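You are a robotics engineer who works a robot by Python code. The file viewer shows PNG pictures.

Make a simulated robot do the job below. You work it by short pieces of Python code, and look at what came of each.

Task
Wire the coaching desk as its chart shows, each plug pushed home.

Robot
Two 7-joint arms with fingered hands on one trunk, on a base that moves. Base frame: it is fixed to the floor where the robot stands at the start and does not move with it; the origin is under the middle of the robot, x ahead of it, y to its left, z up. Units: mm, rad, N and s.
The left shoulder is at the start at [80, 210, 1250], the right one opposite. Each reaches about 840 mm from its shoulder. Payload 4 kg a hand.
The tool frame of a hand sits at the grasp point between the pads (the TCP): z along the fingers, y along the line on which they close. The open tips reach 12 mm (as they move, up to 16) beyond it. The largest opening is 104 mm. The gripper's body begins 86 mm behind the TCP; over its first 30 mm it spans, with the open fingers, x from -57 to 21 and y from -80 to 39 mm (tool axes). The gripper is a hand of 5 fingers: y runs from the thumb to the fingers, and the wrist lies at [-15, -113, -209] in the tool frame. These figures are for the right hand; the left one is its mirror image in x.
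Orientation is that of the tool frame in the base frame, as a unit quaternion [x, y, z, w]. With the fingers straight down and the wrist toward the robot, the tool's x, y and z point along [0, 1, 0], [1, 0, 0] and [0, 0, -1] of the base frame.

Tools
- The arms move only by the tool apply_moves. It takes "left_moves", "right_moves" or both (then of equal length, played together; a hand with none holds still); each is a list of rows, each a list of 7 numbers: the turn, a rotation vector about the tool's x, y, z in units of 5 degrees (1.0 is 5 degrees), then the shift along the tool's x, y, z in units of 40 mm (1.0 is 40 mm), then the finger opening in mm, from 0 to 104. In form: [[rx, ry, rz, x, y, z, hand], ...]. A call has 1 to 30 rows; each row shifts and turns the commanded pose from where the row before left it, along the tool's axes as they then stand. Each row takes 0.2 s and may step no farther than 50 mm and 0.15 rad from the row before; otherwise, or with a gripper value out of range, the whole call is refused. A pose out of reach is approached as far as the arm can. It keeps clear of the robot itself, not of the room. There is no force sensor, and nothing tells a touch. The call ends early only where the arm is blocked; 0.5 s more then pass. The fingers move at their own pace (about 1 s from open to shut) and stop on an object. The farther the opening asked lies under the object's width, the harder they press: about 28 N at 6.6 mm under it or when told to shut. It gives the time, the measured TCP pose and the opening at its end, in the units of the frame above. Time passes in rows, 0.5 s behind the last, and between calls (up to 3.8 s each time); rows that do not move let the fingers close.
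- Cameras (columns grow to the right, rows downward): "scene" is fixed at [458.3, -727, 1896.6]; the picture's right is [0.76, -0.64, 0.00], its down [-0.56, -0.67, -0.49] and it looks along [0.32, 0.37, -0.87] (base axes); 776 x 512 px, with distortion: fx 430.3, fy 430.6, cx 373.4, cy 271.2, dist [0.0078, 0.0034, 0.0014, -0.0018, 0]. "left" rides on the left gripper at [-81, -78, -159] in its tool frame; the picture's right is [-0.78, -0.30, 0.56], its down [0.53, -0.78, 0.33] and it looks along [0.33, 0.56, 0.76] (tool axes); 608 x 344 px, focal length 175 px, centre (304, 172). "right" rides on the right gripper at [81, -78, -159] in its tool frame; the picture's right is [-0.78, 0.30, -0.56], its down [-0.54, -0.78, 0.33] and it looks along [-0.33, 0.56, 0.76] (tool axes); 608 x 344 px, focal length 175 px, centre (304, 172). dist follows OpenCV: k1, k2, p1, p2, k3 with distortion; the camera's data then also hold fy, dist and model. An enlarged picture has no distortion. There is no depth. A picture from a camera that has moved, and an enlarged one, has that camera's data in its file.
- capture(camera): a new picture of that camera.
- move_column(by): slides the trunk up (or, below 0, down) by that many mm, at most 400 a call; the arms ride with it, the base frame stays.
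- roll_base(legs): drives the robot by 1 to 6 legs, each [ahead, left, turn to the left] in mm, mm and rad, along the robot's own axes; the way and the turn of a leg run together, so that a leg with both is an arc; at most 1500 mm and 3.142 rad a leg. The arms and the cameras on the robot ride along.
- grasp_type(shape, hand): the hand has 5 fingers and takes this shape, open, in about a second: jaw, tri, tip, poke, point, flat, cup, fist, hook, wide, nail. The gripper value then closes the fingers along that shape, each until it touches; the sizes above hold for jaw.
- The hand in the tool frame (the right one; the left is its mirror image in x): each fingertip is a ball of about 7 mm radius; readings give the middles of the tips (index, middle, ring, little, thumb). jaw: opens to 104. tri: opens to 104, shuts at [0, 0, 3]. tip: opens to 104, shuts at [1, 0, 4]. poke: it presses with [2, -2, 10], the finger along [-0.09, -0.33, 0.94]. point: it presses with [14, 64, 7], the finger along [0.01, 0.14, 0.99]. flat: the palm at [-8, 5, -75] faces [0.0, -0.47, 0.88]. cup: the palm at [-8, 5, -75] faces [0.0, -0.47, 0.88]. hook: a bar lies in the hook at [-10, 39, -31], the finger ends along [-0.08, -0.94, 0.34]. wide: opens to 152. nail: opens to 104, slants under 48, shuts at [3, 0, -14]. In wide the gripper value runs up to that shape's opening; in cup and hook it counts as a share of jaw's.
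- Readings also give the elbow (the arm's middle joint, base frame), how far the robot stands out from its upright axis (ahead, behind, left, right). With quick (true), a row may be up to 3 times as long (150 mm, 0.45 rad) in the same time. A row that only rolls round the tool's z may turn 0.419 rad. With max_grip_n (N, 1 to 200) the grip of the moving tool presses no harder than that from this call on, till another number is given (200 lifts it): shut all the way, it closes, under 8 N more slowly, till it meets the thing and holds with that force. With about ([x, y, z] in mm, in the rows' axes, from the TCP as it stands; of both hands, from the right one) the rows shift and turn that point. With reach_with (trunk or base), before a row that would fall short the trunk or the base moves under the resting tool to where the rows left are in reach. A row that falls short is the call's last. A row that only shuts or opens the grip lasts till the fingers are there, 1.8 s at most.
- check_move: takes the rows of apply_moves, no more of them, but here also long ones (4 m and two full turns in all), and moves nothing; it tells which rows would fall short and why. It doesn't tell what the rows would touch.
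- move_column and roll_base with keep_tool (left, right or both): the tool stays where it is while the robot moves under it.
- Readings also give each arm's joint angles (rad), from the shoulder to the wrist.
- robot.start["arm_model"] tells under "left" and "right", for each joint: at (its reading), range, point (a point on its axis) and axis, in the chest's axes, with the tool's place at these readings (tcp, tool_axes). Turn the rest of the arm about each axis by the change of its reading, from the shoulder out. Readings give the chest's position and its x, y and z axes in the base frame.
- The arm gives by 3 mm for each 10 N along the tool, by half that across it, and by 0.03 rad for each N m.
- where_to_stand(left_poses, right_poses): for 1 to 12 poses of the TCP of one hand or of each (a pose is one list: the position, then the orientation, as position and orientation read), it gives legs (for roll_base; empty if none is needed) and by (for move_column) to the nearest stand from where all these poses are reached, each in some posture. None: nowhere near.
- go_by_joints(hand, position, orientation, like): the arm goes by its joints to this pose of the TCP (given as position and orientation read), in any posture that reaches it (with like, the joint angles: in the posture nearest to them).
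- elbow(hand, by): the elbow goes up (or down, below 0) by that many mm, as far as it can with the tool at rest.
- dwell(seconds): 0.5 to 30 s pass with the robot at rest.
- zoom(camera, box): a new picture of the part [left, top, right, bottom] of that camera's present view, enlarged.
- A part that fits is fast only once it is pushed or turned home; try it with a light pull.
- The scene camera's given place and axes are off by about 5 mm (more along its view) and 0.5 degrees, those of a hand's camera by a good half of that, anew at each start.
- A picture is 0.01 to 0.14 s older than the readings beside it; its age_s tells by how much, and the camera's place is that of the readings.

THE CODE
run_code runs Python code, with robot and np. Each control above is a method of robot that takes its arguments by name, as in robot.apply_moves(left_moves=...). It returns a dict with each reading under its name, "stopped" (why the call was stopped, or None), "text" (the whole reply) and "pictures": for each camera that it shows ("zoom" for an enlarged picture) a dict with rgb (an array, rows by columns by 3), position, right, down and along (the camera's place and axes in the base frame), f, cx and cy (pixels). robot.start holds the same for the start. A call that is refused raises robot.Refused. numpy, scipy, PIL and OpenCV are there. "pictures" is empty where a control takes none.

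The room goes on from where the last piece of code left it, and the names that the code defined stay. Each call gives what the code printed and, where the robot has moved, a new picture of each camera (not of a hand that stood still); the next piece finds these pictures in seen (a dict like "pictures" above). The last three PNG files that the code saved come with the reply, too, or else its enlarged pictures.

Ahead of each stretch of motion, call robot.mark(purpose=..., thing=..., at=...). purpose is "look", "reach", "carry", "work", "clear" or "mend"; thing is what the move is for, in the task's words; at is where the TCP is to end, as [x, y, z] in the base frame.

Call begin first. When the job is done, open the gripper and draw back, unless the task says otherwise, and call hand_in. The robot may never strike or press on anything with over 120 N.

Request:
begin()

```text
The code runs in /workdir/runs/start0.
time_s: 0.0
left_position: [583.9, 97.5, 1100.7]
left_orientation: [0.707, 0.707, 0.0, -0.001]
left_opening: 103.6
left_shape: jaw
left_fingertips: [[-5.3, 57.8, 2.9], [11.0, 59.1, 4.8], [27.9, 60.2, -0.4], [42.4, 57.1, -19.0], [-0.2, -59.9, 2.3]]
left_joint angles: [-0.339, 0.96, 0.133, 1.536, -0.253, -1.84, 0.077]
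left_elbow: [300.4, 130.2, 1061.8]
right_position: [505.2, -311.0, 1122.6]
right_orientation: [0.707, 0.707, 0.0, -0.002]
right_opening: 103.5
right_shape: jaw
right_fingertips: [[5.6, 58.5, 3.8], [-10.7, 59.1, 3.9], [-27.3, 58.4, -1.2], [-43.4, 57.2, -19.0], [0.1, -59.8, 2.3]]
right_joint angles: [0.681, 0.967, -0.401, 1.812, 0.581, -1.988, 0.108]
right_elbow: [259.3, -363.6, 1063.7]
trunk travel left (down, up): [-625.0, 215.0]
robot x, y, heading: [0.9, 1.4, -0.0]
stands out: [660.0, 270.0, 291.0, 430.0]
chest position: [2.7, -0.8, 1250.4]
chest axes: [[1.0, 0.0, -0.0029], [0.0, 1.0, 0.0009], [0.0029, -0.0009, 1.0]]
at 0 s; pictures: scene, right, left
```

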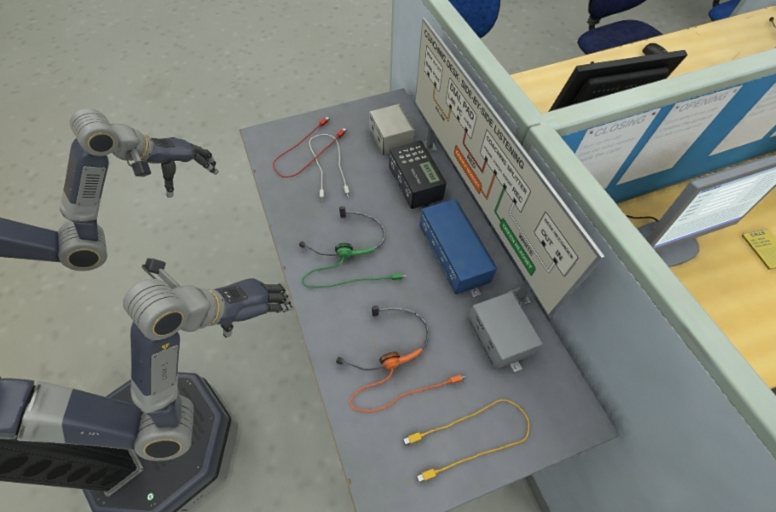

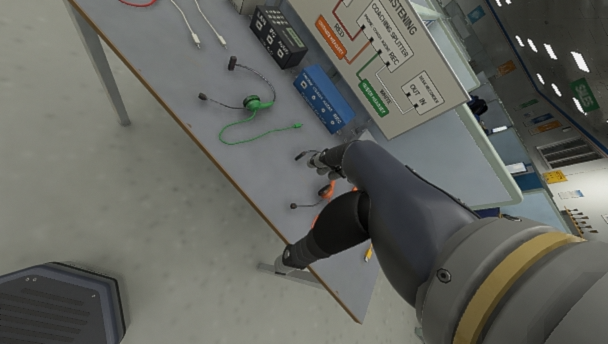

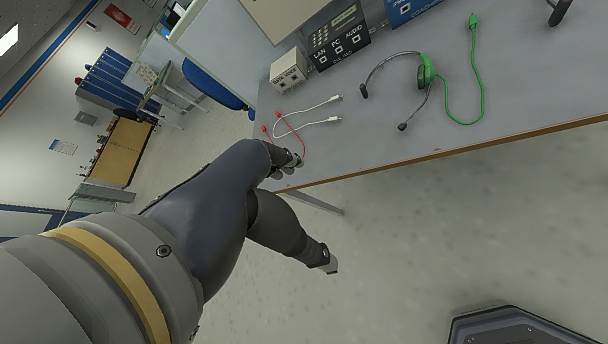

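```python
import numpy as np, cv2
from PIL import Image
print(robot.start.keys())
for k,v in robot.start['pictures'].items():
    print(k,{a:(b if a!='rgb' else b.shape) for a,b in v.items()})
print(robot.start['arm_model'])
z=robot.zoom(camera='scene',box=[400,10,620,320])
Image.fromarray(z['pictures']['zoom']['rgb']).save('a.png')
z=robot.zoom(camera='right',box=[290,0,480,145])
Image.fromarray(z['pictures']['zoom']['rgb']).save('b.png')
z=robot.zoom(camera='left',box=[250,0,450,110])
Image.fromarray(z['pictures']['zoom']['rgb']).save('c.png')
print({a:(b if a!='rgb' else b.shape) for a,b in z['pictures']['zoom'].items()})
```

```text
dict_keys(['stopped', 'text', 'time_s', 'left_position', 'left_orientation', 'left_opening', 'left_shape', 'left_fingertips', 'left_joint angles', 'left_elbow', 'right_position', 'right_orientation', 'right_opening', 'right_shape', 'right_fingertips', 'right_joint angles', 'right_elbow', 'trunk travel left (down, up)', 'robot x, y, heading', 'stands out', 'chest position', 'chest axes', 'pictures', 'arm_model'])
scene {'position': array([ 458.3, -727. , 1896.6]), 'right': array([ 0.7649, -0.6442,  0.    ]), 'down': array([-0.5615, -0.6667, -0.4902]), 'along': array([ 0.3157,  0.3749, -0.8716]), 'f': 430.3, 'cx': 373.4, 'cy': 271.2, 'fy': 430.6, 'dist': array([ 0.0078,  0.0034,  0.0014, -0.0018,  0.    ]), 'model': 'radial', 'age_s': 0.084, 'rgb': (512, 776, 3)}
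right {'position': array([ 426.7, -229.8, 1282.4]), 'right': array([ 0.2966, -0.777 ,  0.5552]), 'down': array([-0.7774, -0.534 , -0.3322]), 'along': array([ 0.5546, -0.3332, -0.7625]), 'f': 175.4, 'cx': 304.0, 'cy': 172.0, 'age_s': 0.087, 'rgb': (344, 608, 3)}
left {'position': array([ 506.3,   15.8, 1260.1]), 'right': array([-0.2979, -0.7747, -0.5577]), 'down': array([-0.7769,  0.5362, -0.3298]), 'along': array([ 0.5546,  0.3351, -0.7617]), 'f': 175.4, 'cx': 304.0, 'cy': 172.0, 'age_s': 0.091, 'rgb': (344, 608, 3)}
{'left': {'at': [-0.33894, 0.95923, 0.13247, 1.53624, -0.25377, -1.8394, 0.07662], 'range': [[-1.8675, 1.8675], [-1.15192, 2.16421], [-2.56563, 2.56563], [0.03491, 2.56563], [-2.86234, 2.86234], [-2.00713, 2.00713], [-3.00197, 3.00197]], 'point': [[76.1, 211.2, 70.1], [76.3, 211.1, 0.1], [146.0, 186.6, -51.3], [296.9, 130.6, -187.6], [339.9, 129.0, -99.5], [463.3, 114.0, 62.3], [505.6, 114.0, 6.6]], 'axis': [[-0.0029, 0.0009, 1.0], [-0.3325, -0.9431, -0.0001], [-0.7739, 0.2728, 0.5716], [-0.2584, -0.96, 0.1083], [-0.6046, 0.0733, -0.7931], [-0.0609, -0.9971, -0.0456], [-0.6052, 0.0006, 0.7961]], 'slides': [False, False, False, False, False, False, False], 'tcp': [577.6, 98.9, -146.4], 'tool_axes': [[0.0, 1.0, -0.0007], [1.0, 0.0, 0.0042], [0.0042, -0.0007, -1.0]]}, 'right': {'at': [0.67998, 0.96639, -0.40125, 1.81218, 0.58067, -1.98793, 0.10873], 'range': [[-1.8675, 1.8675], [-1.15192, 2.16421], [-2.56563, 2.56563], [0.03491, 2.56563], [-2.86234, 2.86234], [-2.00713, 2.00713], [-3.00197, 3.00197]], 'point': [[76.1, -208.8, 70.5], [76.3, -208.9, 0.5], [134.1, -255.5, -50.4], [255.8, -363.7, -184.5], [286.1, -344.0, -93.3], [383.6, -323.6, 84.7], [426.0, -323.6, 29.0]], 'axis': [[0.0029, -0.0009, -1.0], [-0.6288, -0.7776, -0.0011], [0.6414, -0.5179, -0.566], [-0.4072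, -0.8551, 0.3209], [0.4779, 0.0999, 0.8727], [0.0865, -0.994, 0.0664], [0.6056, -0.0005, -0.7958]], 'slides': [False, False, False, False, False, False, False], 'tcp': [498.0, -308.7, -124.0], 'tool_axes': [[-0.0001, 1.0, -0.0007], [1.0, 0.0001, 0.0047], [0.0047, -0.0007, -1.0]]}}
{'position': array([ 506.3,   15.8, 1260.1]), 'right': array([-0.2979, -0.7747, -0.5577]), 'down': array([-0.7769,  0.5362, -0.3298]), 'along': array([ 0.5546,  0.3351, -0.7617]), 'f': 533.4, 'cx': 164.2, 'cy': 522.9, 'age_s': 0.091, 'rgb': (344, 608, 3)}
at 0 s; pictures: a.png, b.png, c.png
```

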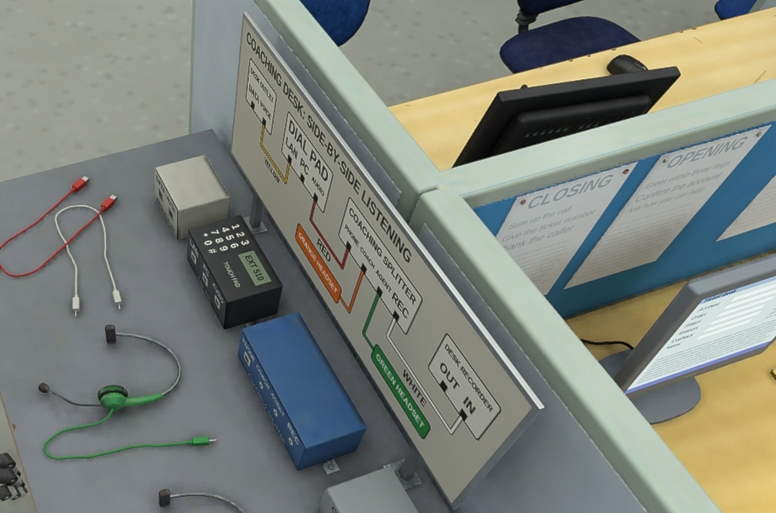

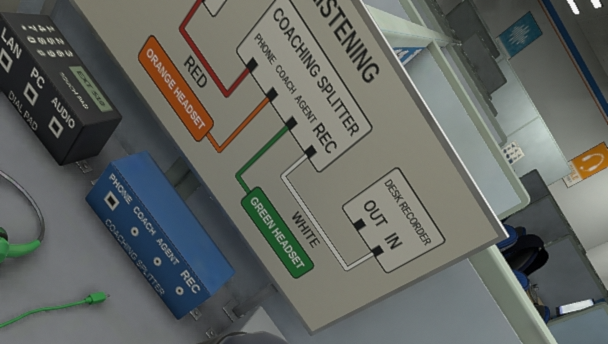

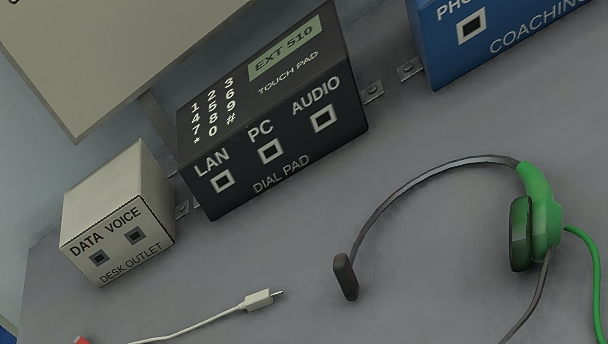

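```python
def Z(cam,box,fn=None):
    z=robot.zoom(camera=cam,box=[int(b) for b in box])['pictures']['zoom']
    if fn: Image.fromarray(z['rgb']).save(fn)
    return z
S0={}
S0['ch']=Z('scene',[410,30,500,150],'a.png')
S0['rw']=Z('scene',[265,105,400,205],'b.png')
S0['yo']=Z('scene',[385,360,555,490],'c.png')
```

```text
at 0 s; pictures: a.png, b.png, c.png
```

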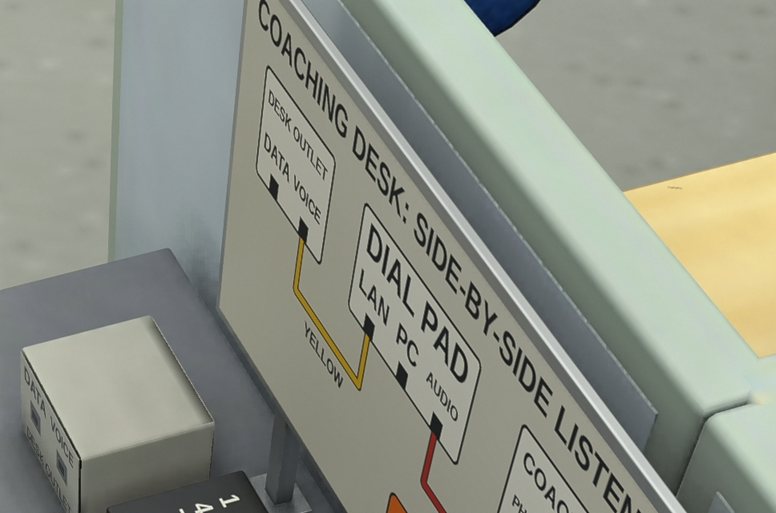

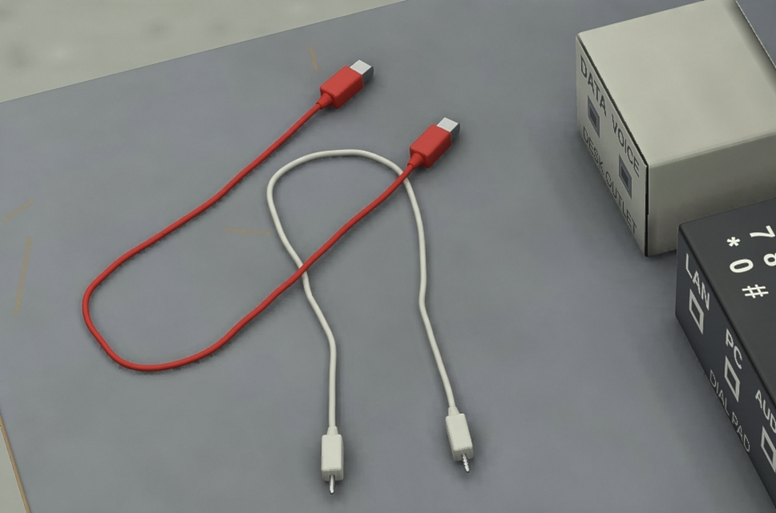

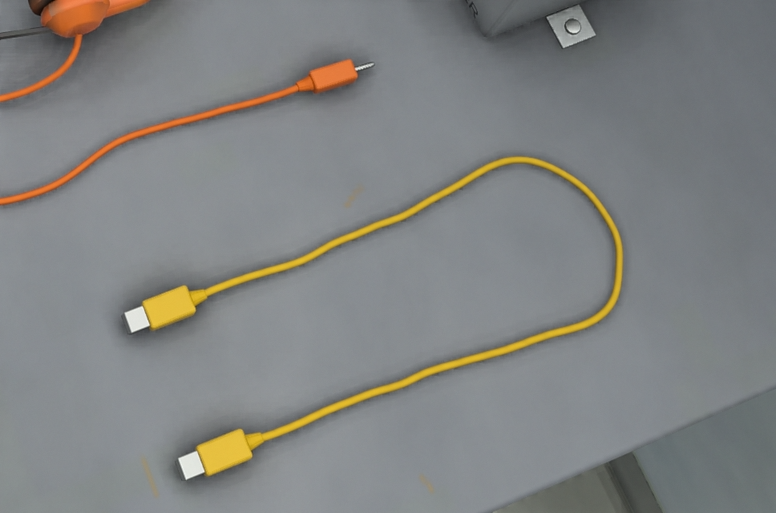

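```python
S0['red']=Z('scene',[305,108,365,148],'a.png')
S0['spl']=Z('scene',[405,195,525,305],'b.png')
S0['rec']=Z('scene',[445,280,565,385],'c.png')
```

```text
at 0 s; pictures: a.png, b.png, c.png
```

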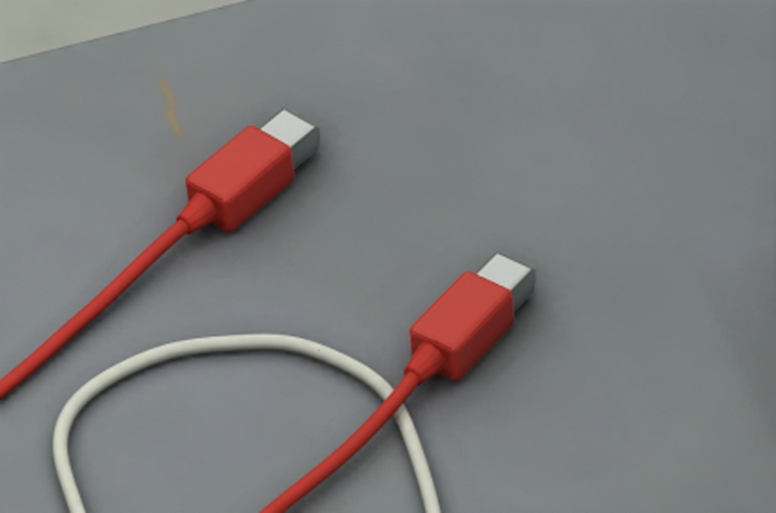

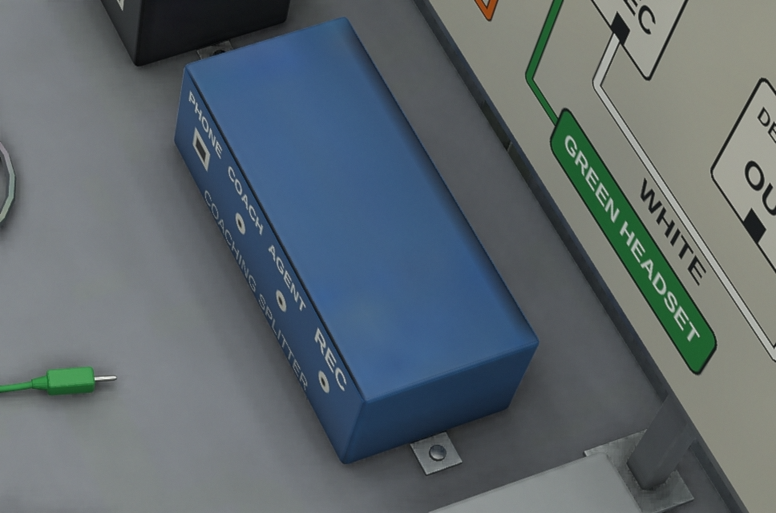

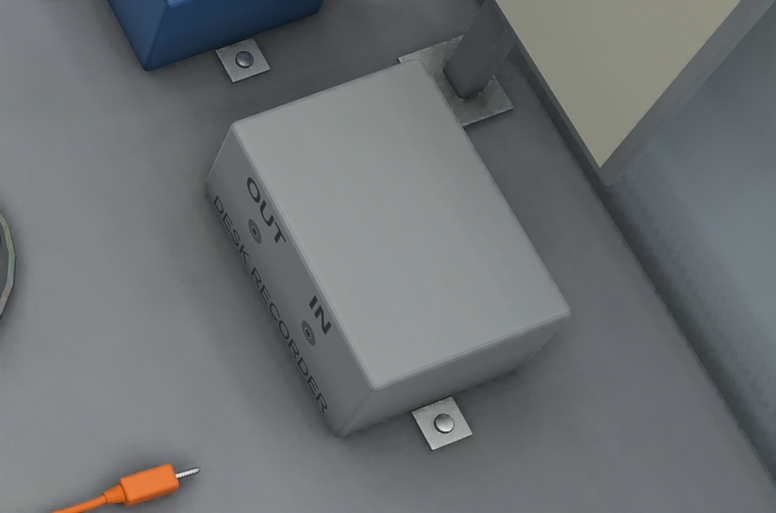

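```python
S0['Lout']=Z('left',[262,40,362,100],'a.png')
S0['Rspl']=Z('right',[280,65,380,140],'b.png')
S0['Rdial']=Z('right',[220,0,320,70],'c.png')
```

```text
at 0 s; pictures: a.png, b.png, c.png
```

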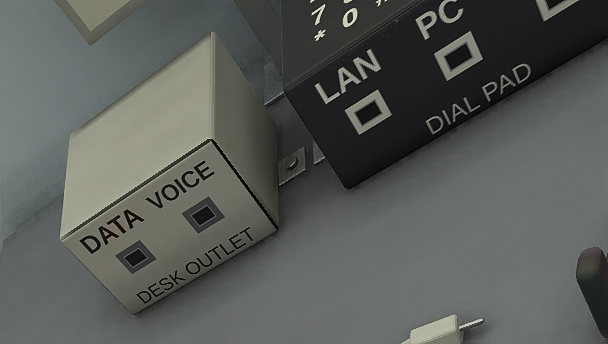

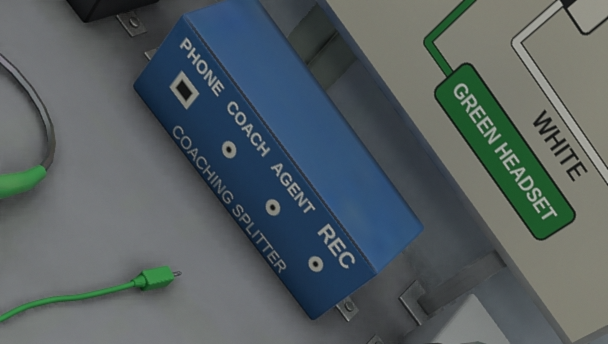

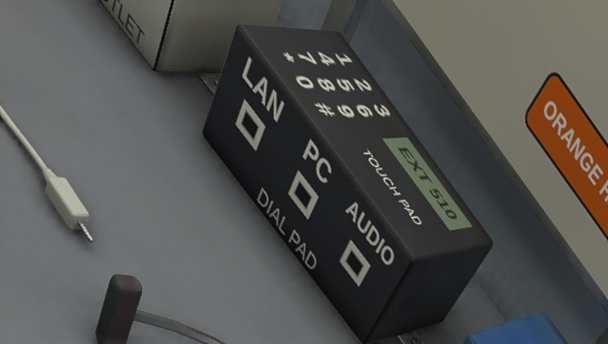

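```python
from scipy.spatial.transform import Rotation as Rot
from scipy.optimize import least_squares
np.set_printoptions(precision=2,suppress=True,linewidth=160)
def ray(p,u,v):
    x=(u-p['cx'])/p['f']; y=(v-p['cy'])/p.get('fy',p['f'])
    if 'dist' in p and p['dist'] is not None and np.any(p['dist']):
        x,y=cv2.undistortPoints(np.array([[[x,y]]],float),np.eye(3),np.array(p['dist'])).ravel()
    d=x*np.array(p['right'])+y*np.array(p['down'])+np.array(p['along'])
    return np.array(p['position'],float),d/np.linalg.norm(d)
def proj(p,P):
    d=np.array(P,float)-p['position']
    z=d@p['along']; x=d@p['right']/z; y=d@p['down']/z
    return np.array([p['cx']+p['f']*x,p['cy']+p.get('fy',p['f'])*y])
def tri(obs):
    A=np.zeros((3,3));b=np.zeros(3);rs=[ray(*o) for o in obs]
    for o,d in rs:
        M=np.eye(3)-np.outer(d,d);A+=M;b+=M@o
    P=np.linalg.solve(A,b)
    return P,[round(float(np.linalg.norm(np.cross(P-o,d))),1) for o,d in rs]
def onz(p,u,v,z):
    o,d=ray(p,u,v);return o+d*(z-o[2])/d[2]
for k in S0: print(k,{a:b for a,b in S0[k].items() if a in('f','fy','cx','cy','dist')})
print('phone',tri([(S0['spl'],201,150),(S0['Rspl'],184,90)]))
print('coach',tri([(S0['spl'],240,223),(S0['Rspl'],229,149.5)]))
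print('agent',tri([(S0['spl'],281,301),(S0['Rspl'],273,207.5)]))
print('rec',tri([(S0['spl'],324,382),(S0['Rspl'],316,264)]))
print('spl corner bottom',tri([(S0['spl'],344,463),(S0['Rspl'],313,320)]))
print('spl corner top',tri([(S0['spl'],364,402),(S0['Rspl'],377,275)]))
print('green tip',tri([(S0['spl'],116,378),(S0['Rspl'],181,273)]))
print('lan',tri([(S0['rw'],696,311),(S0['Rdial'],250,125),(S0['Lout'],368,112)]))
print('pc',tri([(S0['rw'],732,377),(S0['Rdial'],303,195),(S0['Lout'],458,56)]))
print('voice',tri([(S0['rw'],625,176),(S0['Lout'],204,215)]))
print('data',tri([(S0['rw'],594,117),(S0['Lout'],135,257)]))
print('white tip',tri([(S0['rw'],467,471),(S0['Rdial'],92,241),(S0['Lout'],484,320)]))
print('outlet corner',tri([(S0['rw'],646,256),(S0['Rdial'],153,70),(S0['Lout'],278,230)]))
```

```text
ch {'f': 1842.3, 'cx': 38.0, 'cy': 1031.9}
rw {'f': 2206.3, 'cx': 596.8, 'cy': 852.1}
yo {'f': 1708.6, 'cx': 4.3, 'cy': -351.7}
red {'f': 5511.1, 'cx': 878.0, 'cy': 2089.2}
spl {'f': 2006.4, 'cx': -39.7, 'cy': 355.6}
rec {'f': 2105.9, 'cx': -256.5, 'cy': -42.7}
Lout {'f': 1005.9, 'cx': 258.1, 'cy': 756.8}
Rspl {'f': 804.7, 'cx': 184.7, 'cy': 490.8}
Rdial {'f': 862.2, 'cx': 471.1, 'cy': 845.3}
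phone (array([1028.29, -276.29,  896.4 ]), [5.2, 5.2])
coach (array([1009.69, -330.23,  895.9 ]), [4.7, 4.7])
agent (array([ 990.77, -384.63,  895.3 ]), [4.6, 4.6])
rec (array([ 971.97, -438.97,  894.84]), [4.5, 4.5])
spl corner bottom (array([ 962.14, -473.71,  856.93]), [4.3, 4.3])
spl corner top (array([ 959.58, -473.34,  933.57]), [3.8, 3.8])
green tip (array([ 897.73, -347.97,  860.94]), [5.0, 5.0])
lan (array([1112.24,  -41.78,  896.45]), [6.3, 4.6, 2.2])
pc (array([1094.32,  -95.14,  895.49]), [5.5, 4.5, 1.8])
voice (array([1153.01,   71.04,  894.2 ]), [4.0, 4.0])
data (array([1171.81,  124.38,  895.08]), [4.9, 4.9])
white tip (array([947.11, -25.16, 861.35]), [6.9, 4.7, 2.8])
outlet corner (array([1142.59,   39.53,  859.58]), [6.7, 4.7, 2.4])
at 0 s; pictures: none, as the robot has not moved
```

```python
ang=np.radians(-19.2)
N=np.array([np.cos(ang),np.sin(ang),0]);Lf=np.array([-np.sin(ang),np.cos(ang),0]);UP=np.array([0,0,1.])
def D(P): P=np.array(P);return np.array([P@N,P@Lf,P[2]])
def B(u,w,z): return u*N+w*Lf+z*UP
def projN(p,Ps):
    d=Ps-p['position'];z=d@p['along'];x=d@p['right']/z;y=d@p['down']/z
    if 'dist' in p and p['dist'] is not None:
        k1,k2,p1,p2,k3=p['dist'];r2=x*x+y*y;c=1+k1*r2+k2*r2*r2
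        x,y=x*c+2*p1*x*y+p2*(r2+2*x*x),y*c+p1*(r2+2*y*y)+2*p2*x*y
    return np.stack([p['cx']+p['f']*x,p['cy']+p.get('fy',p['f'])*y],-1)
def topview(p,z,u0,u1,w0,w1,s,fn=None,grid=100):
    us=np.arange(u1,u0,-1/s);ws=np.arange(w1,w0,-1/s)
    U,W=np.meshgrid(us,ws,indexing='ij')
    Ps=U[...,None]*N+W[...,None]*Lf+z*UP
    uv=projN(p,Ps).astype(np.float32)
    im=cv2.remap(p['rgb'],uv[...,0],uv[...,1],cv2.INTER_CUBIC)
    if grid:
        for u in range(int(np.ceil(u0/grid)*grid),int(u1),grid):
            y=int((u1-u)*s);cv2.line(im,(0,y),(8,y),(255,255,0),1);cv2.putText(im,str(u),(10,y+4),0,0.4,(255,255,0),1)
        for w in range(int(np.ceil(w0/grid)*grid),int(w1),grid):
            x=int((w1-w)*s);cv2.line(im,(x,0),(x,8),(255,255,0),1);cv2.putText(im,str(w),(x-12,20),0,0.4,(255,255,0),1)
    if fn: Image.fromarray(im).save(fn)
    return im
S0['all']=Z('scene',[200,60,680,512])
topview(S0['all'],858,550,1300,-650,750,0.9,'a.png')
for P in [[1028.29,-276.29,896.4],[971.97,-438.97,894.84],[1112.24,-41.78,896.45],[1153.01,71.04,894.2],[1171.81,124.38,895.08]]: print(D(P))
Z('scene',[0,90,320,480],'b.png');
```

```text
[1061.96   77.25  896.4 ]
[1062.27  -94.9   894.84]
[1064.11  326.32  896.45]
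[1065.51  446.28  894.2 ]
[1065.73  502.83  895.08]
at 0 s; pictures: a.png, b.png
```

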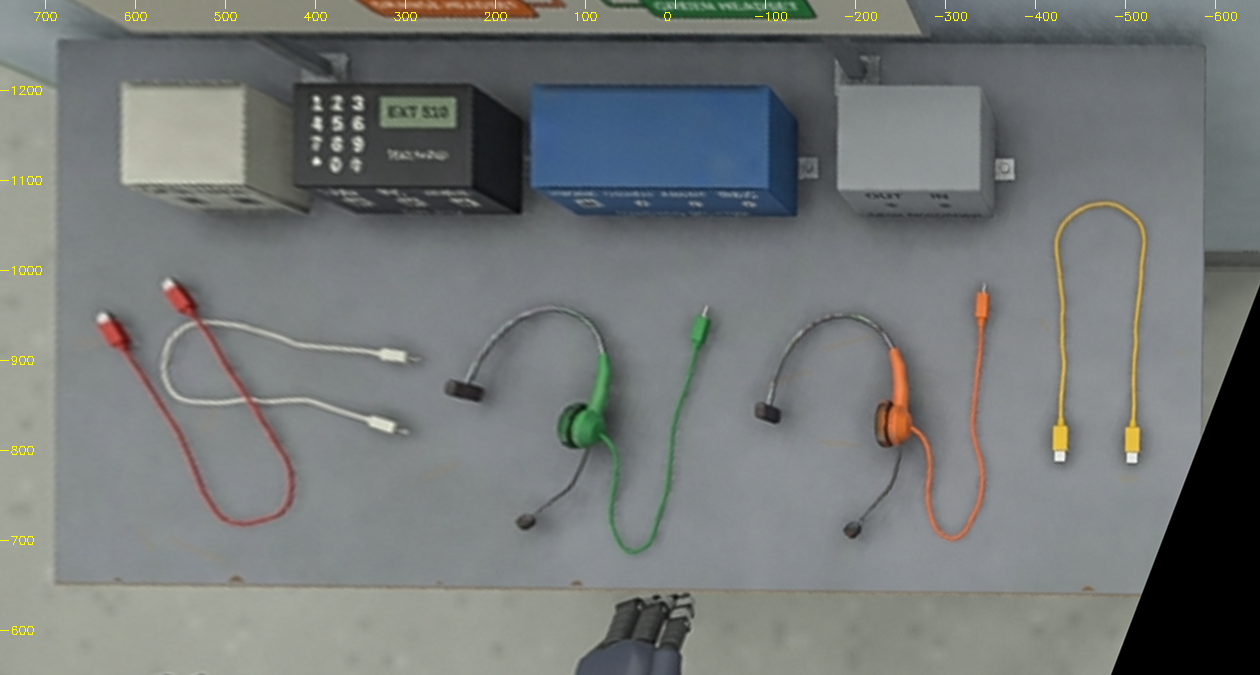

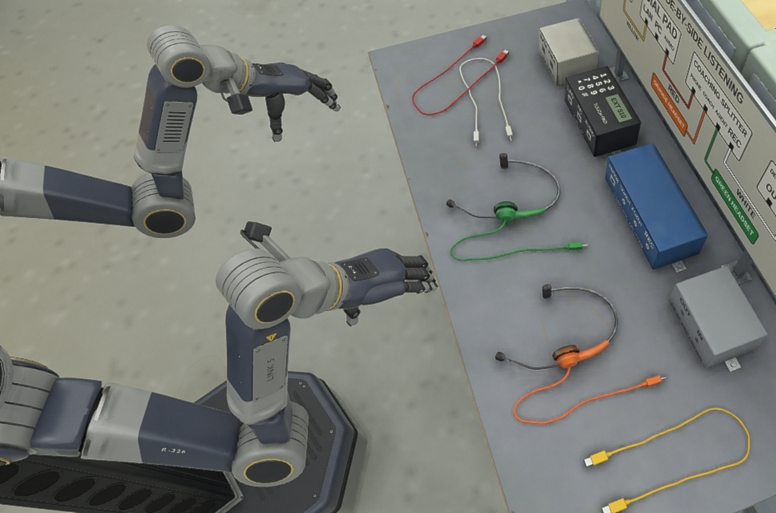

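```python
S0['y']=Z('scene',[390,425,460,490])
S0['o']=Z('scene',[430,360,490,400])
S0['g']=Z('scene',[370,257,430,297])
S0['w']=Z('scene',[305,170,365,210])
def cat(ims,fn,axis=1):
    Image.fromarray(np.concatenate(ims,axis)).save(fn)
a=topview(S0['y'],871,770,850,-530,-405,8,grid=10)
Image.fromarray(a).save('a.png')
Image.fromarray(S0['o']['rgb']).save('b.png')
Image.fromarray(S0['w']['rgb']).save('c.png')
```

```text
at 0 s; pictures: a.png, b.png, c.png
```

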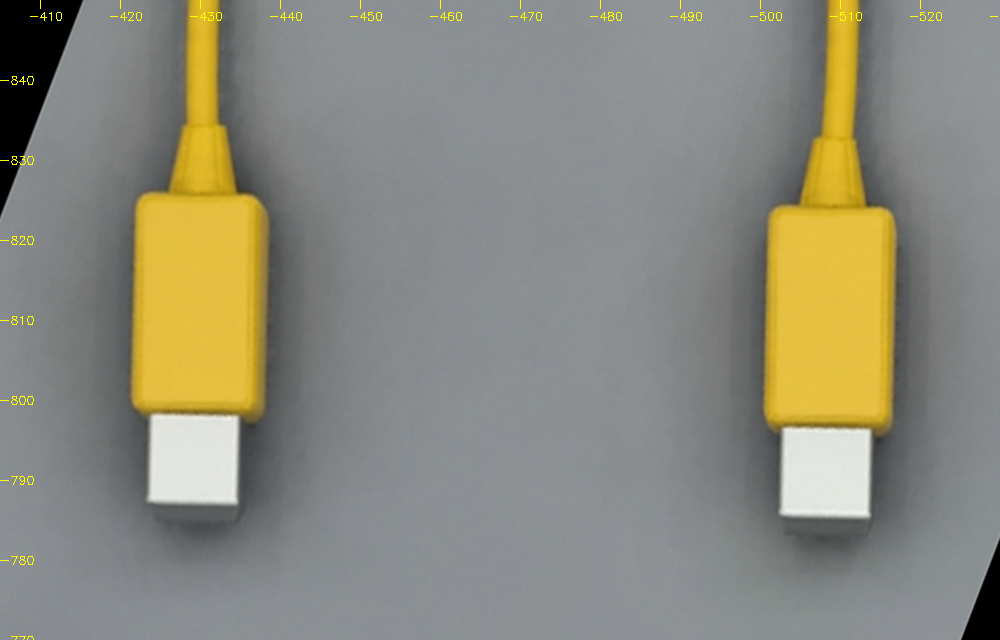

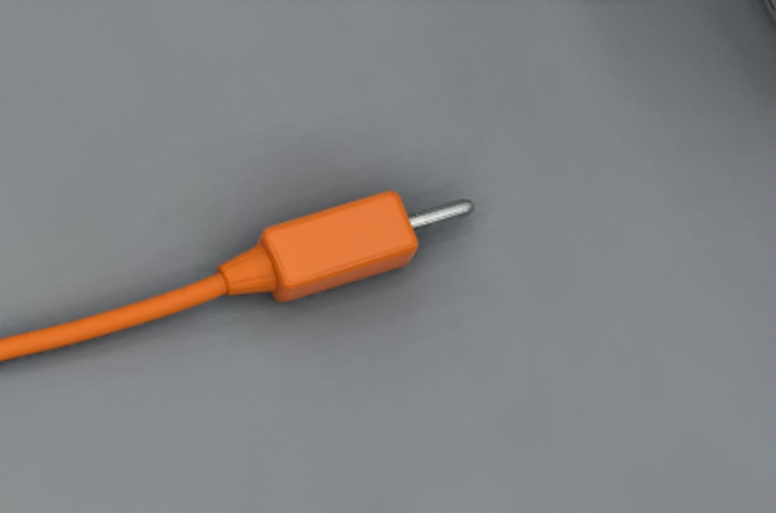

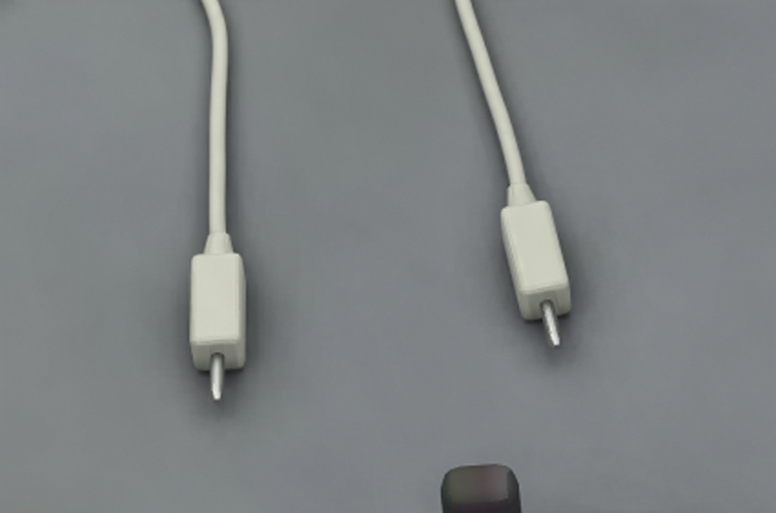

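```python
PIC0=robot.start['pictures']
def zoomat(cam,P,half=None,pic=None,fn=None,mag=6):
    p=pic or (seen[cam] if 'seen' in globals() and cam in seen else PIC0[cam])
    uv=projN(p,np.array(P,float))
    H,W=p['rgb'].shape[:2]
    hw,hh=W/mag/2,H/mag/2
    u=min(max(uv[0],hw),W-hw);v=min(max(uv[1],hh),H-hh)
    return Z(cam,[round(u-hw),round(v-hh),round(u+hw),round(v+hh)],fn)
SK={'DATA':503,'VOICE':446,'LAN':326,'PC':269,'AUDIO':211,'PHONE':77,'COACH':20,'AGENT':-37,'REC':-95,'OUT':-250,'IN':-307}
S0['s1']=zoomat('scene',B(1064,370,895),fn='a.png',pic=PIC0['scene'])
S0['s2']=zoomat('scene',B(1063,140,895),fn='b.png',pic=PIC0['scene'])
S0['s3']=zoomat('scene',B(1062,-30,895),fn='c.png',pic=PIC0['scene'])
S0['s4']=zoomat('scene',B(1062,-280,895),pic=PIC0['scene'])
print('seen' in globals())
```

```text
True
at 0 s; pictures: a.png, b.png, c.png
```

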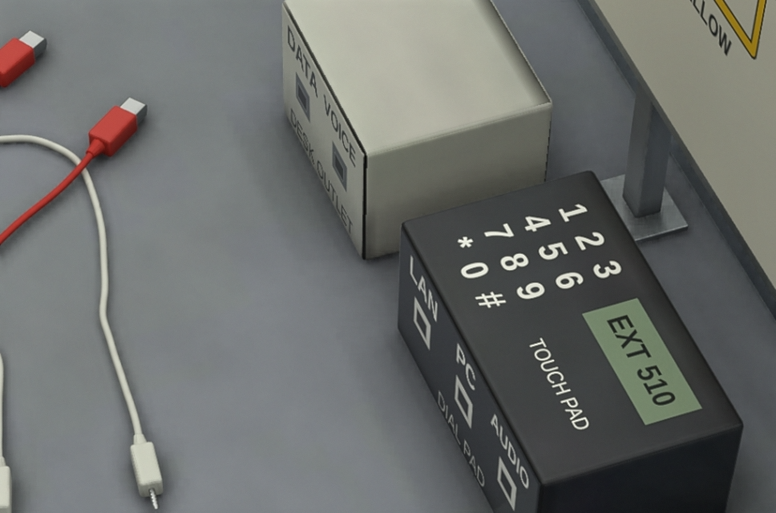

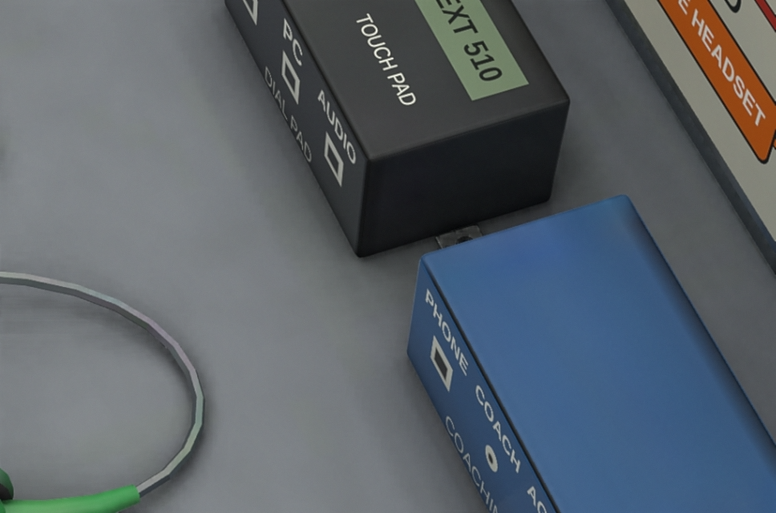

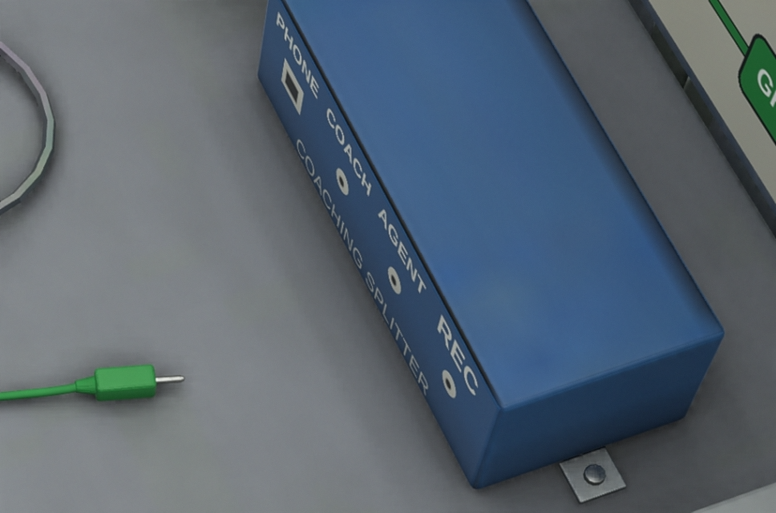

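```python
def face(p,u,w0,z0,hw=25,hh=25,s=8):
    ws=w0-(np.arange(int(2*hw*s)+1)/s-hw);zs=z0-(np.arange(int(2*hh*s)+1)/s-hh)
    ZZ,W=np.meshgrid(zs,ws,indexing='ij')
    Ps=u*N+W[...,None]*Lf+ZZ[...,None]*UP
    uv=projN(p,Ps).astype(np.float32)
    return cv2.remap(p['rgb'],uv[...,0],uv[...,1],cv2.INTER_CUBIC)
S0['L1']=zoomat('left',B(1064,470,895),pic=PIC0['left'])
S0['L2']=zoomat('left',B(1064,270,895),pic=PIC0['left'])
S0['L3']=zoomat('left',B(1064,70,895),pic=PIC0['left'])
S0['R2']=zoomat('right',B(1064,270,895),pic=PIC0['right'])
S0['R3']=zoomat('right',B(1064,-10,895),pic=PIC0['right'])
pairs=[('s1','DATA'),('s1','VOICE'),('s1','LAN'),('s1','PC'),('s2','AUDIO'),('s2','PHONE'),('s3','COACH'),('s3','AGENT'),('s3','REC'),('s4','OUT'),('s4','IN'),
('L1','DATA'),('L1','VOICE'),('L2','LAN'),('L2','PC'),('L2','AUDIO'),('L3','PHONE'),('R2','LAN'),('R2','PC'),('R2','AUDIO'),('R3','PHONE'),('R3','COACH'),('R3','AGENT'),('R3','REC')]
ims=[face(S0[k],1063,SK[n],895,25,25,4)[:200,:200] for k,n in pairs]
def sheet(ims,nc,fn):
    ims=list(ims)
    while len(ims)%nc: ims.append(np.zeros_like(ims[0]))
    Image.fromarray(np.concatenate([np.concatenate(ims[i:i+nc],1) for i in range(0,len(ims),nc)],0)).save(fn)
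sheet(ims,6,'a.png')
```

```text
at 0 s; pictures: a.png
```

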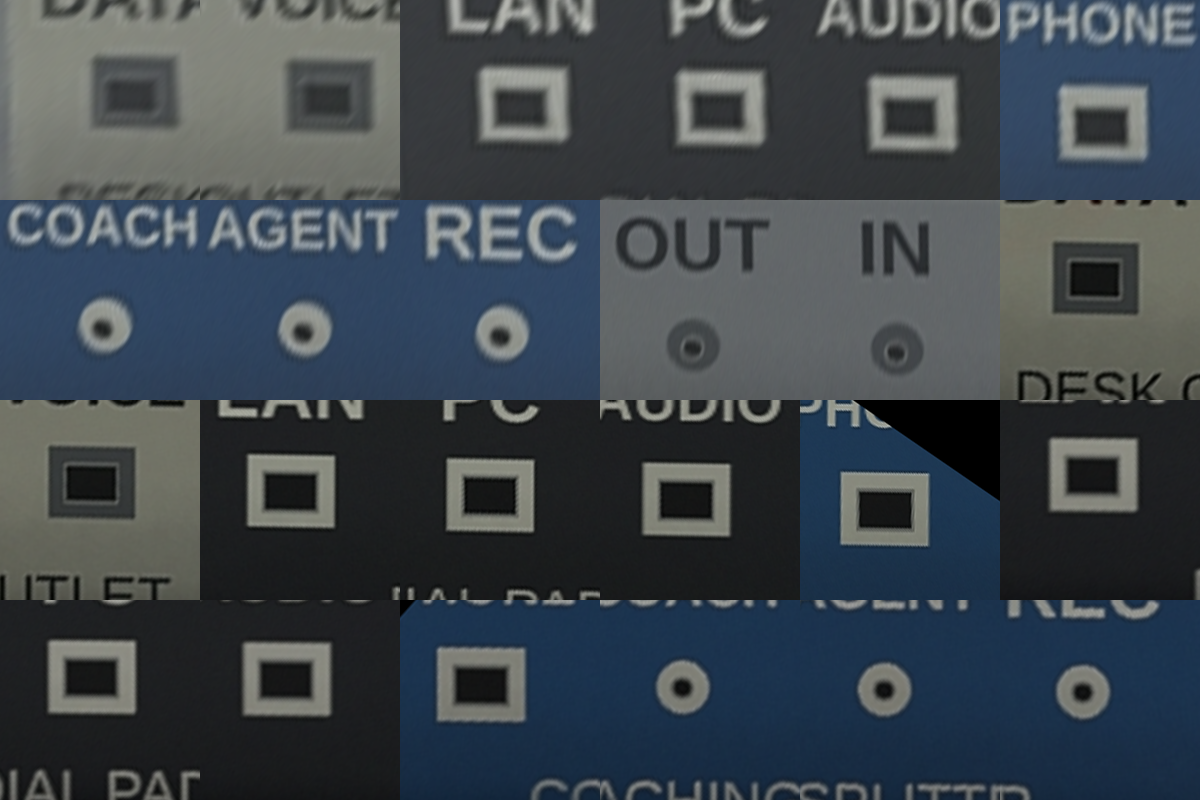

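```python
from scipy import ndimage as ndi
from scipy.optimize import minimize
ROUND={'COACH','AGENT','REC','OUT','IN'}
def outline(name):
    if name in ROUND:
        a=np.linspace(0,2*np.pi,60,endpoint=False);n=np.stack([np.cos(a),np.sin(a)],1);return n*6.6,n
    P=[];Nn=[]
    for t in np.linspace(-9.5,9.5,20):
        P+=[[t,9.1],[t,-9.1]];Nn+=[[0,1],[0,-1]]
    for t in np.linspace(-7.6,7.6,16):
        P+=[[10.9,t],[-10.9,t]];Nn+=[[1,0],[-1,0]]
    return np.array(P,float),np.array(Nn,float)
def findsock(p,name,u,w0,z0,rng=12,s=8,sig=0.35):
    h=rng+14
    im=face(p,u,w0,z0,h,h,s).astype(float).mean(2)
    sg=-1 if name in('DATA','VOICE','OUT','IN') else 1
    gx=ndi.gaussian_filter(im,sig*s,order=(0,1));gy=ndi.gaussian_filter(im,sig*s,order=(1,0))
    P,Nn=outline(name)
    def sc(c):
        q=(P+c+h)*s
        g=-sg*(ndi.map_coordinates(gx,[q[:,1],q[:,0]],order=1)*Nn[:,0]+ndi.map_coordinates(gy,[q[:,1],q[:,0]],order=1)*Nn[:,1])
        return np.mean(np.sign(g)*np.sqrt(np.abs(g)))
    best=max(((sc(np.array([a,b])),a,b) for a in np.arange(-rng,rng+.1,.5) for b in np.arange(-rng,rng+.1,.5)))
    r=minimize(lambda c:-sc(c),best[1:],method='Nelder-Mead',options=dict(xatol=.005,initial_simplex=np.array(best[1:])+np.array([[0,0],[.3,0],[0,.3]])))
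    w,z=w0-r.x[0],z0-r.x[1]
    return projN(p,B(u,w,z)),(w,z),-r.fun
OBS=[]
def camof(k): return 'left' if k[0]=='L' else 'right' if k[0]=='R' else 'scene'
for k,n in pairs:
    uv,wz,s_=findsock(S0[k],n,1063,SK[n],895)
    print(k,n,np.array(wz),round(s_,2))
    OBS.append(dict(cam=camof(k),shot=camof(k)+'0',pic={a:b for a,b in S0[k].items() if a!='rgb'},name=n,uv=uv,sig=0.5))
Image.fromarray(S0['L2']['rgb']).save('a.png')
S0['Lw']=zoomat('left',B(880,330,865),pic=PIC0['left'],fn='a.png')
S0['Rw']=zoomat('right',B(880,330,865),pic=PIC0['right'],fn='b.png')
S0['Lg']=zoomat('left',B(940,-28,865),pic=PIC0['left'],fn='c.png')
```

```text
s1 DATA [494.47 897.1 ] 1.64
s1 VOICE [438.65 896.1 ] 1.68
s1 LAN [320.16 894.15] 2.41
s1 PC [263.9  893.15] 2.45
s2 AUDIO [207.9  891.78] 2.48
s2 PHONE [ 76.28 889.43] 2.38
s3 COACH [ 18.82 888.78] 2.5
s3 AGENT [-38.19 887.83] 2.52
s3 REC [-95.47 886.84] 2.55
s4 OUT [-248.21  883.81] 1.64
s4 IN [-306.21  882.78] 1.67
L1 DATA [504.15 900.53] 2.45
L1 VOICE [448.15 899.48] 2.54
L2 LAN [328.35 897.35] 3.5
L2 PC [271.53 896.28] 3.57
L2 AUDIO [214.53 895.23] 3.39
L3 PHONE [ 80.97 892.85] 3.29
R2 LAN [327.72 901.4 ] 3.16
R2 PC [271.1 900.9] 3.25
R2 AUDIO [214.4  900.35] 3.09
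R3 PHONE [ 81.85 898.98] 2.88
R3 COACH [ 24.4  898.31] 2.87
R3 AGENT [-33.03 897.72] 2.85
R3 REC [-90.66 897.17] 2.87
at 0 s; pictures: a.png, b.png, c.png
```

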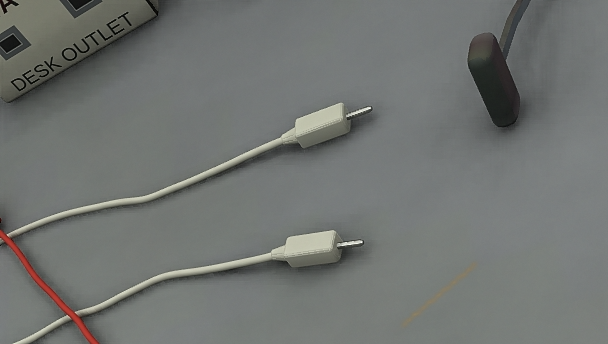

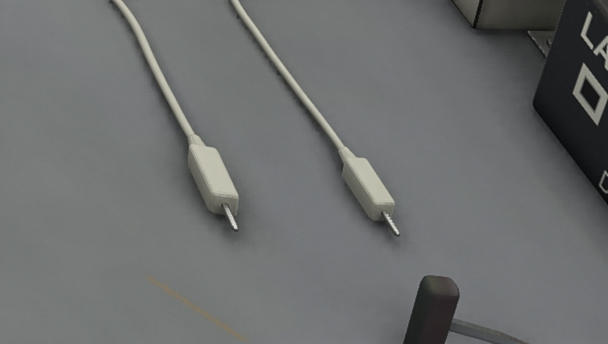

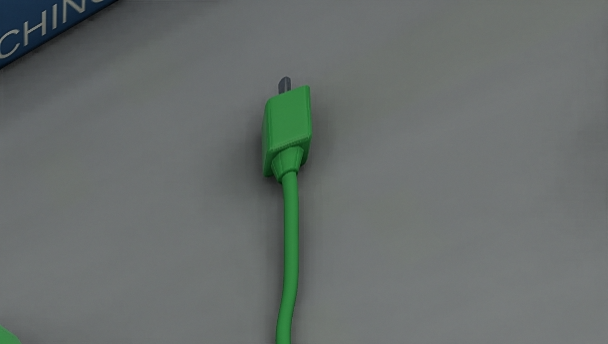

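```python
def meta(p): return {a:b for a,b in p.items() if a!='rgb'}
def addobs(cam,shot,p,name,uv,sig=1.0): OBS.append(dict(cam=cam,shot=shot,pic=meta(p),name=name,uv=np.array(uv,float),sig=sig))
addobs('scene','scene0',S0['w'],'wt2',(217,396),2);addobs('scene','scene0',S0['w'],'wt1',(556,342),2)
addobs('left','left0',S0['Lw'],'wt2',(360,242.5),1);addobs('left','left0',S0['Lw'],'wt1',(369,110),1)
addobs('right','right0',S0['Rw'],'wt2',(235,227.5),1);addobs('right','right0',S0['Rw'],'wt1',(397,233),1)
addobs('scene','scene0',S0['s3'],'gt',(181,378.5),1);addobs('left','left0',S0['Lg'],'gt',(286,82),1);addobs('right','right0',S0['Rspl'],'gt',(179,273.5),1)
CAL={c:np.zeros(6) for c in('scene','left','right')}
SHOT={}
def corr(p,cam,d=None,d2=None):
    d=CAL[cam] if d is None else d
    if d2 is not None: d=d+d2
    M=np.stack([p['right'],p['down'],p['along']],1)
    U,_,Vt=np.linalg.svd(M);M=U@Vt
    M2=M@Rot.from_rotvec(d[:3]).as_matrix()
    q=dict(p);q['position']=np.array(p['position'])+M@d[3:];q['right'],q['down'],q['along']=M2.T
    return q
PT={}
SHOTSIG=(0.001,0.3)
def BA(verbose=True,line=0.3):
    names=sorted({o['name'] for o in OBS});shots=sorted({o['shot'] for o in OBS if o['cam']!='scene'})
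    for n in names:
        if n not in PT:
            PT[n]=B(1063,SK[n],895) if n in SK else tri([(o['pic'],*o['uv']) for o in OBS if o['name']==n])[0]
    cams=['scene','left','right']
    x0=np.concatenate([CAL[c] for c in cams]+[SHOT.get(s,np.zeros(6)) for s in shots]+[PT[n] for n in names]+[[1063,0,895]])
    def un(x):
        c={k:x[6*i:6*i+6] for i,k in enumerate(cams)};o=18
        s={k:x[o+6*i:o+6*i+6] for i,k in enumerate(shots)};o+=6*len(shots)
        p={k:x[o+3*i:o+3*i+3] for i,k in enumerate(names)}
        return c,s,p,x[-3:]
    def res(x):
        c,s,p,ln=un(x);r=[]
        for o in OBS:
            q=corr(o['pic'],o['cam'],c[o['cam']],s.get(o['shot']))
            r+=list((proj(q,p[o['name']])-o['uv'])/o['sig'])
        r+=list(c['scene']/np.array([.006]*3+[4,4,7]))
        for k in('left','right'): r+=list(c[k]/np.array([.0035]*3+[2.2]*3))
        for k in shots: r+=list(s[k]/np.array([SHOTSIG[0]]*3+[SHOTSIG[1]]*3))
        for n in names:
            if n in SK:
                d=D(p[n]);r+=[(d[0]-ln[0]-ln[1]*d[1]/1000)/line,(d[2]-ln[2])/0.1]
        tips=[p[n][2] for n in names if n in('wt1','wt2','gt')]
        r+=[(t-np.mean(tips))/0.4 for t in tips]
        return np.array(r)
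    R=least_squares(res,x0,x_scale='jac',loss='soft_l1',f_scale=2)
    c,s,p,ln=un(R.x);CAL.update(c);SHOT.update(s);PT.update(p)
    if verbose:
        cov=np.linalg.inv(R.jac.T@R.jac);sd=np.sqrt(np.diag(cov));sc,ss,sp,sl=un(sd)
        print('cost',R.cost,'line',ln,sl)
        for k in cams: print(k,np.degrees(c[k][:3]),c[k][3:],'sd',np.degrees(sc[k][:3]),sc[k][3:])
        for k in shots: print(k,np.degrees(s[k][:3]),s[k][3:])
        for n in names: print(n,D(p[n]),sp[n])
        rr=R.fun[:2*len(OBS)].reshape(-1,2)
        print('big',[(o['shot'],o['name'],r.round(1).tolist()) for o,r in zip(OBS,rr) if np.abs(r).max()>2])
    return ln
ln=BA()
# arm model
AM=robot.start['arm_model']
def fk(hand,q,full=False):
    m=AM[hand];R=np.eye(3);t=np.zeros(3);pts=[]
    for i in range(7):
        a=np.array(m['axis'][i],float);a/=np.linalg.norm(a);p=np.array(m['point'][i],float)
        pts.append(R@p+t)
        Ri=Rot.from_rotvec(a*(q[i]-m['at'][i])).as_matrix()
        t=R@(p-Ri@p)+t;R=R@Ri
    P=R@np.array(m['tcp'])+t;M=R@np.array(m['tool_axes']).T
    return (P,M,pts) if full else (P,M)
print(fk('right',robot.start['right_joint angles'],True))
print(robot.start['text'])
```

```text
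cost 4.769884845599523 line [1065.26   16.04  894.14] [4.32 3.16 3.47]
scene [0.36 0.02 0.41] [-0.34 -0.86 -2.14] sd [0.16 0.16 0.18] [3.35 3.12 5.7 ]
left [-0.04  0.1  -0.4 ] [-0.03 -0.36 -0.65] sd [0.16 0.12 0.17] [1.91 1.8  1.78]
right [-0.15 -0.01  0.03] [-0.68  0.14  0.68] sd [0.15 0.15 0.13] [1.83 1.7  1.68]
left0 [-0.    0.01 -0.02] [-0.   -0.01 -0.01]
right0 [-0.01 -0.    0.  ] [-0.01  0.    0.01]
AGENT [1064.74  -34.2   894.14] [4.13 2.56 3.47]
AUDIO [1068.68  215.94  894.14] [4.7  2.29 3.47]
COACH [1065.66   23.55  894.13] [4.25 2.4  3.47]
DATA [1073.47  511.55  894.14] [5.61 3.38 3.47]
IN [1060.36 -303.58  894.13] [3.71 3.79 3.47]
LAN [1070.58  331.43  894.14] [5.03 2.56 3.47]
OUT [1061.3  -245.62  894.13] [3.78 3.48 3.47]
PC [1069.66  273.65  894.14] [4.86 2.39 3.47]
PHONE [1066.53   81.68  894.13] [4.37 2.3  3.47]
REC [1063.83  -92.04  894.14] [4.02 2.77 3.47]
VOICE [1072.53  453.78  894.13] [5.42 3.08 3.47]
gt [962.91 -29.61 859.91] [3.62 2.35 3.56]
wt1 [907.   292.99 859.8 ] [3.98 2.38 3.55]
wt2 [826.13 307.09 859.89] [3.53 2.44 3.54]
big []
(array([ 497.94, -309.2 , -123.77]), array([[ 0.  ,  1.  ,  0.01],
       [ 1.  , -0.  , -0.  ],
       [-0.  ,  0.01, -1.  ]]), [array([  76.1, -208.8,   70.5]), array([  76.3, -208.9,    0.5]), array([ 134.08, -255.58,  -50.35]), array([ 255.73, -363.95, -184.36]), array([ 286.01, -344.27,  -93.15]), array([ 383.46, -323.97,   84.89]), array([ 425.88, -324.01,   29.21])])
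time_s: 0.0
left_position: [583.9, 97.5, 1100.7]
left_orientation: [0.707, 0.707, 0.0, -0.001]
left_opening: 103.6
left_shape: jaw
left_fingertips: [[-5.3, 57.8, 2.9], [11.0, 59.1, 4.8], [27.9, 60.2, -0.4], [42.4, 57.1, -19.0], [-0.2, -59.9, 2.3]]
left_joint angles: [-0.339, 0.96, 0.133, 1.536, -0.253, -1.84, 0.077]
left_elbow: [300.4, 130.2, 1061.8]
right_position: [505.2, -311.0, 1122.6]
right_orientation: [0.707, 0.707, 0.0, -0.002]
right_opening: 103.5
right_shape: jaw
right_fingertips: [[5.6, 58.5, 3.8], [-10.7, 59.1, 3.9], [-27.3, 58.4, -1.2], [-43.4, 57.2, -19.0], [0.1, -59.8, 2.3]]
right_joint angles: [0.681, 0.967, -0.401, 1.812, 0.581, -1.988, 0.108]
right_elbow: [259.3, -363.6, 1063.7]
trunk travel left (down, up): [-625.0, 215.0]
robot x, y, heading: [0.9, 1.4, -0.0]
stands out: [660.0, 270.0, 291.0, 430.0]
chest position: [2.7, -0.8, 1250.4]
chest axes: [[1.0, 0.0, -0.0029], [0.0, 1.0, 0.0009], [0.0029, -0.0009, 1.0]]
at 0 s; pictures: none, as the robot has not moved
```

```python
ang=np.radians(-20.1)
N=np.array([np.cos(ang),np.sin(ang),0]);Lf=np.array([-np.sin(ang),np.cos(ang),0])
for n in PT: print(n,D(PT[n]))
for n in SK: SK[n]=D(PT[n])[1]
robot.mark(purpose='reach',thing='green headset plug',at=[float(v) for v in B(940,-15,862)])
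r=robot.grasp_type(shape='tip',hand='right')
print(r['text'])
Z('scene',[130,240,320,365],'a.png');
```

```text
AGENT [1065.15  -17.47  894.14]
AUDIO [1065.15  232.7   894.14]
COACH [1065.16   40.29  894.13]
DATA [1065.3   528.35  894.14]
IN [1065.   -286.88  894.13]
LAN [1065.24  348.2   894.14]
OUT [1065.02 -228.92  894.13]
PC [1065.23  290.41  894.14]
PHONE [1065.12   98.43  894.13]
REC [1065.15  -75.32  894.14]
VOICE [1065.27  470.57  894.13]
gt [963.25 -14.48 859.91]
wt1 [902.28 307.2  859.8 ]
wt2 [821.21 320.03 859.89]
time_s: 0.9
left_position: [584.1, 97.5, 1100.6]
left_orientation: [0.707, 0.707, 0.0, -0.001]
left_opening: 103.6
left_shape: jaw
left_fingertips: [[-5.3, 57.8, 2.9], [11.0, 59.1, 4.8], [27.9, 60.2, -0.4], [42.4, 57.1, -19.0], [-0.2, -59.9, 2.3]]
left_joint angles: [-0.339, 0.96, 0.133, 1.534, -0.255, -1.84, 0.077]
left_elbow: [300.4, 130.2, 1061.8]
right_position: [504.8, -310.8, 1122.8]
right_orientation: [0.707, 0.707, 0.0, -0.002]
right_opening: 103.3
right_shape: tip
right_fingertips: [[1.1, 57.9, 3.0], [-9.0, -3.7, -43.5], [-25.4, -7.7, -49.9], [-35.4, -10.2, -54.4], [0.1, -59.8, 2.3]]
right_joint angles: [0.679, 0.967, -0.401, 1.813, 0.581, -1.99, 0.11]
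right_elbow: [259.3, -363.6, 1063.7]
trunk travel left (down, up): [-625.0, 215.0]
robot x, y, heading: [0.9, 1.4, -0.0]
stands out: [660.0, 270.0, 291.0, 430.0]
chest position: [2.6, -0.8, 1250.4]
chest axes: [[1.0, 0.0, -0.0029], [0.0, 1.0, 0.0009], [0.0029, -0.0009, 1.0]]
at 1 s; pictures: scene, a.png
```

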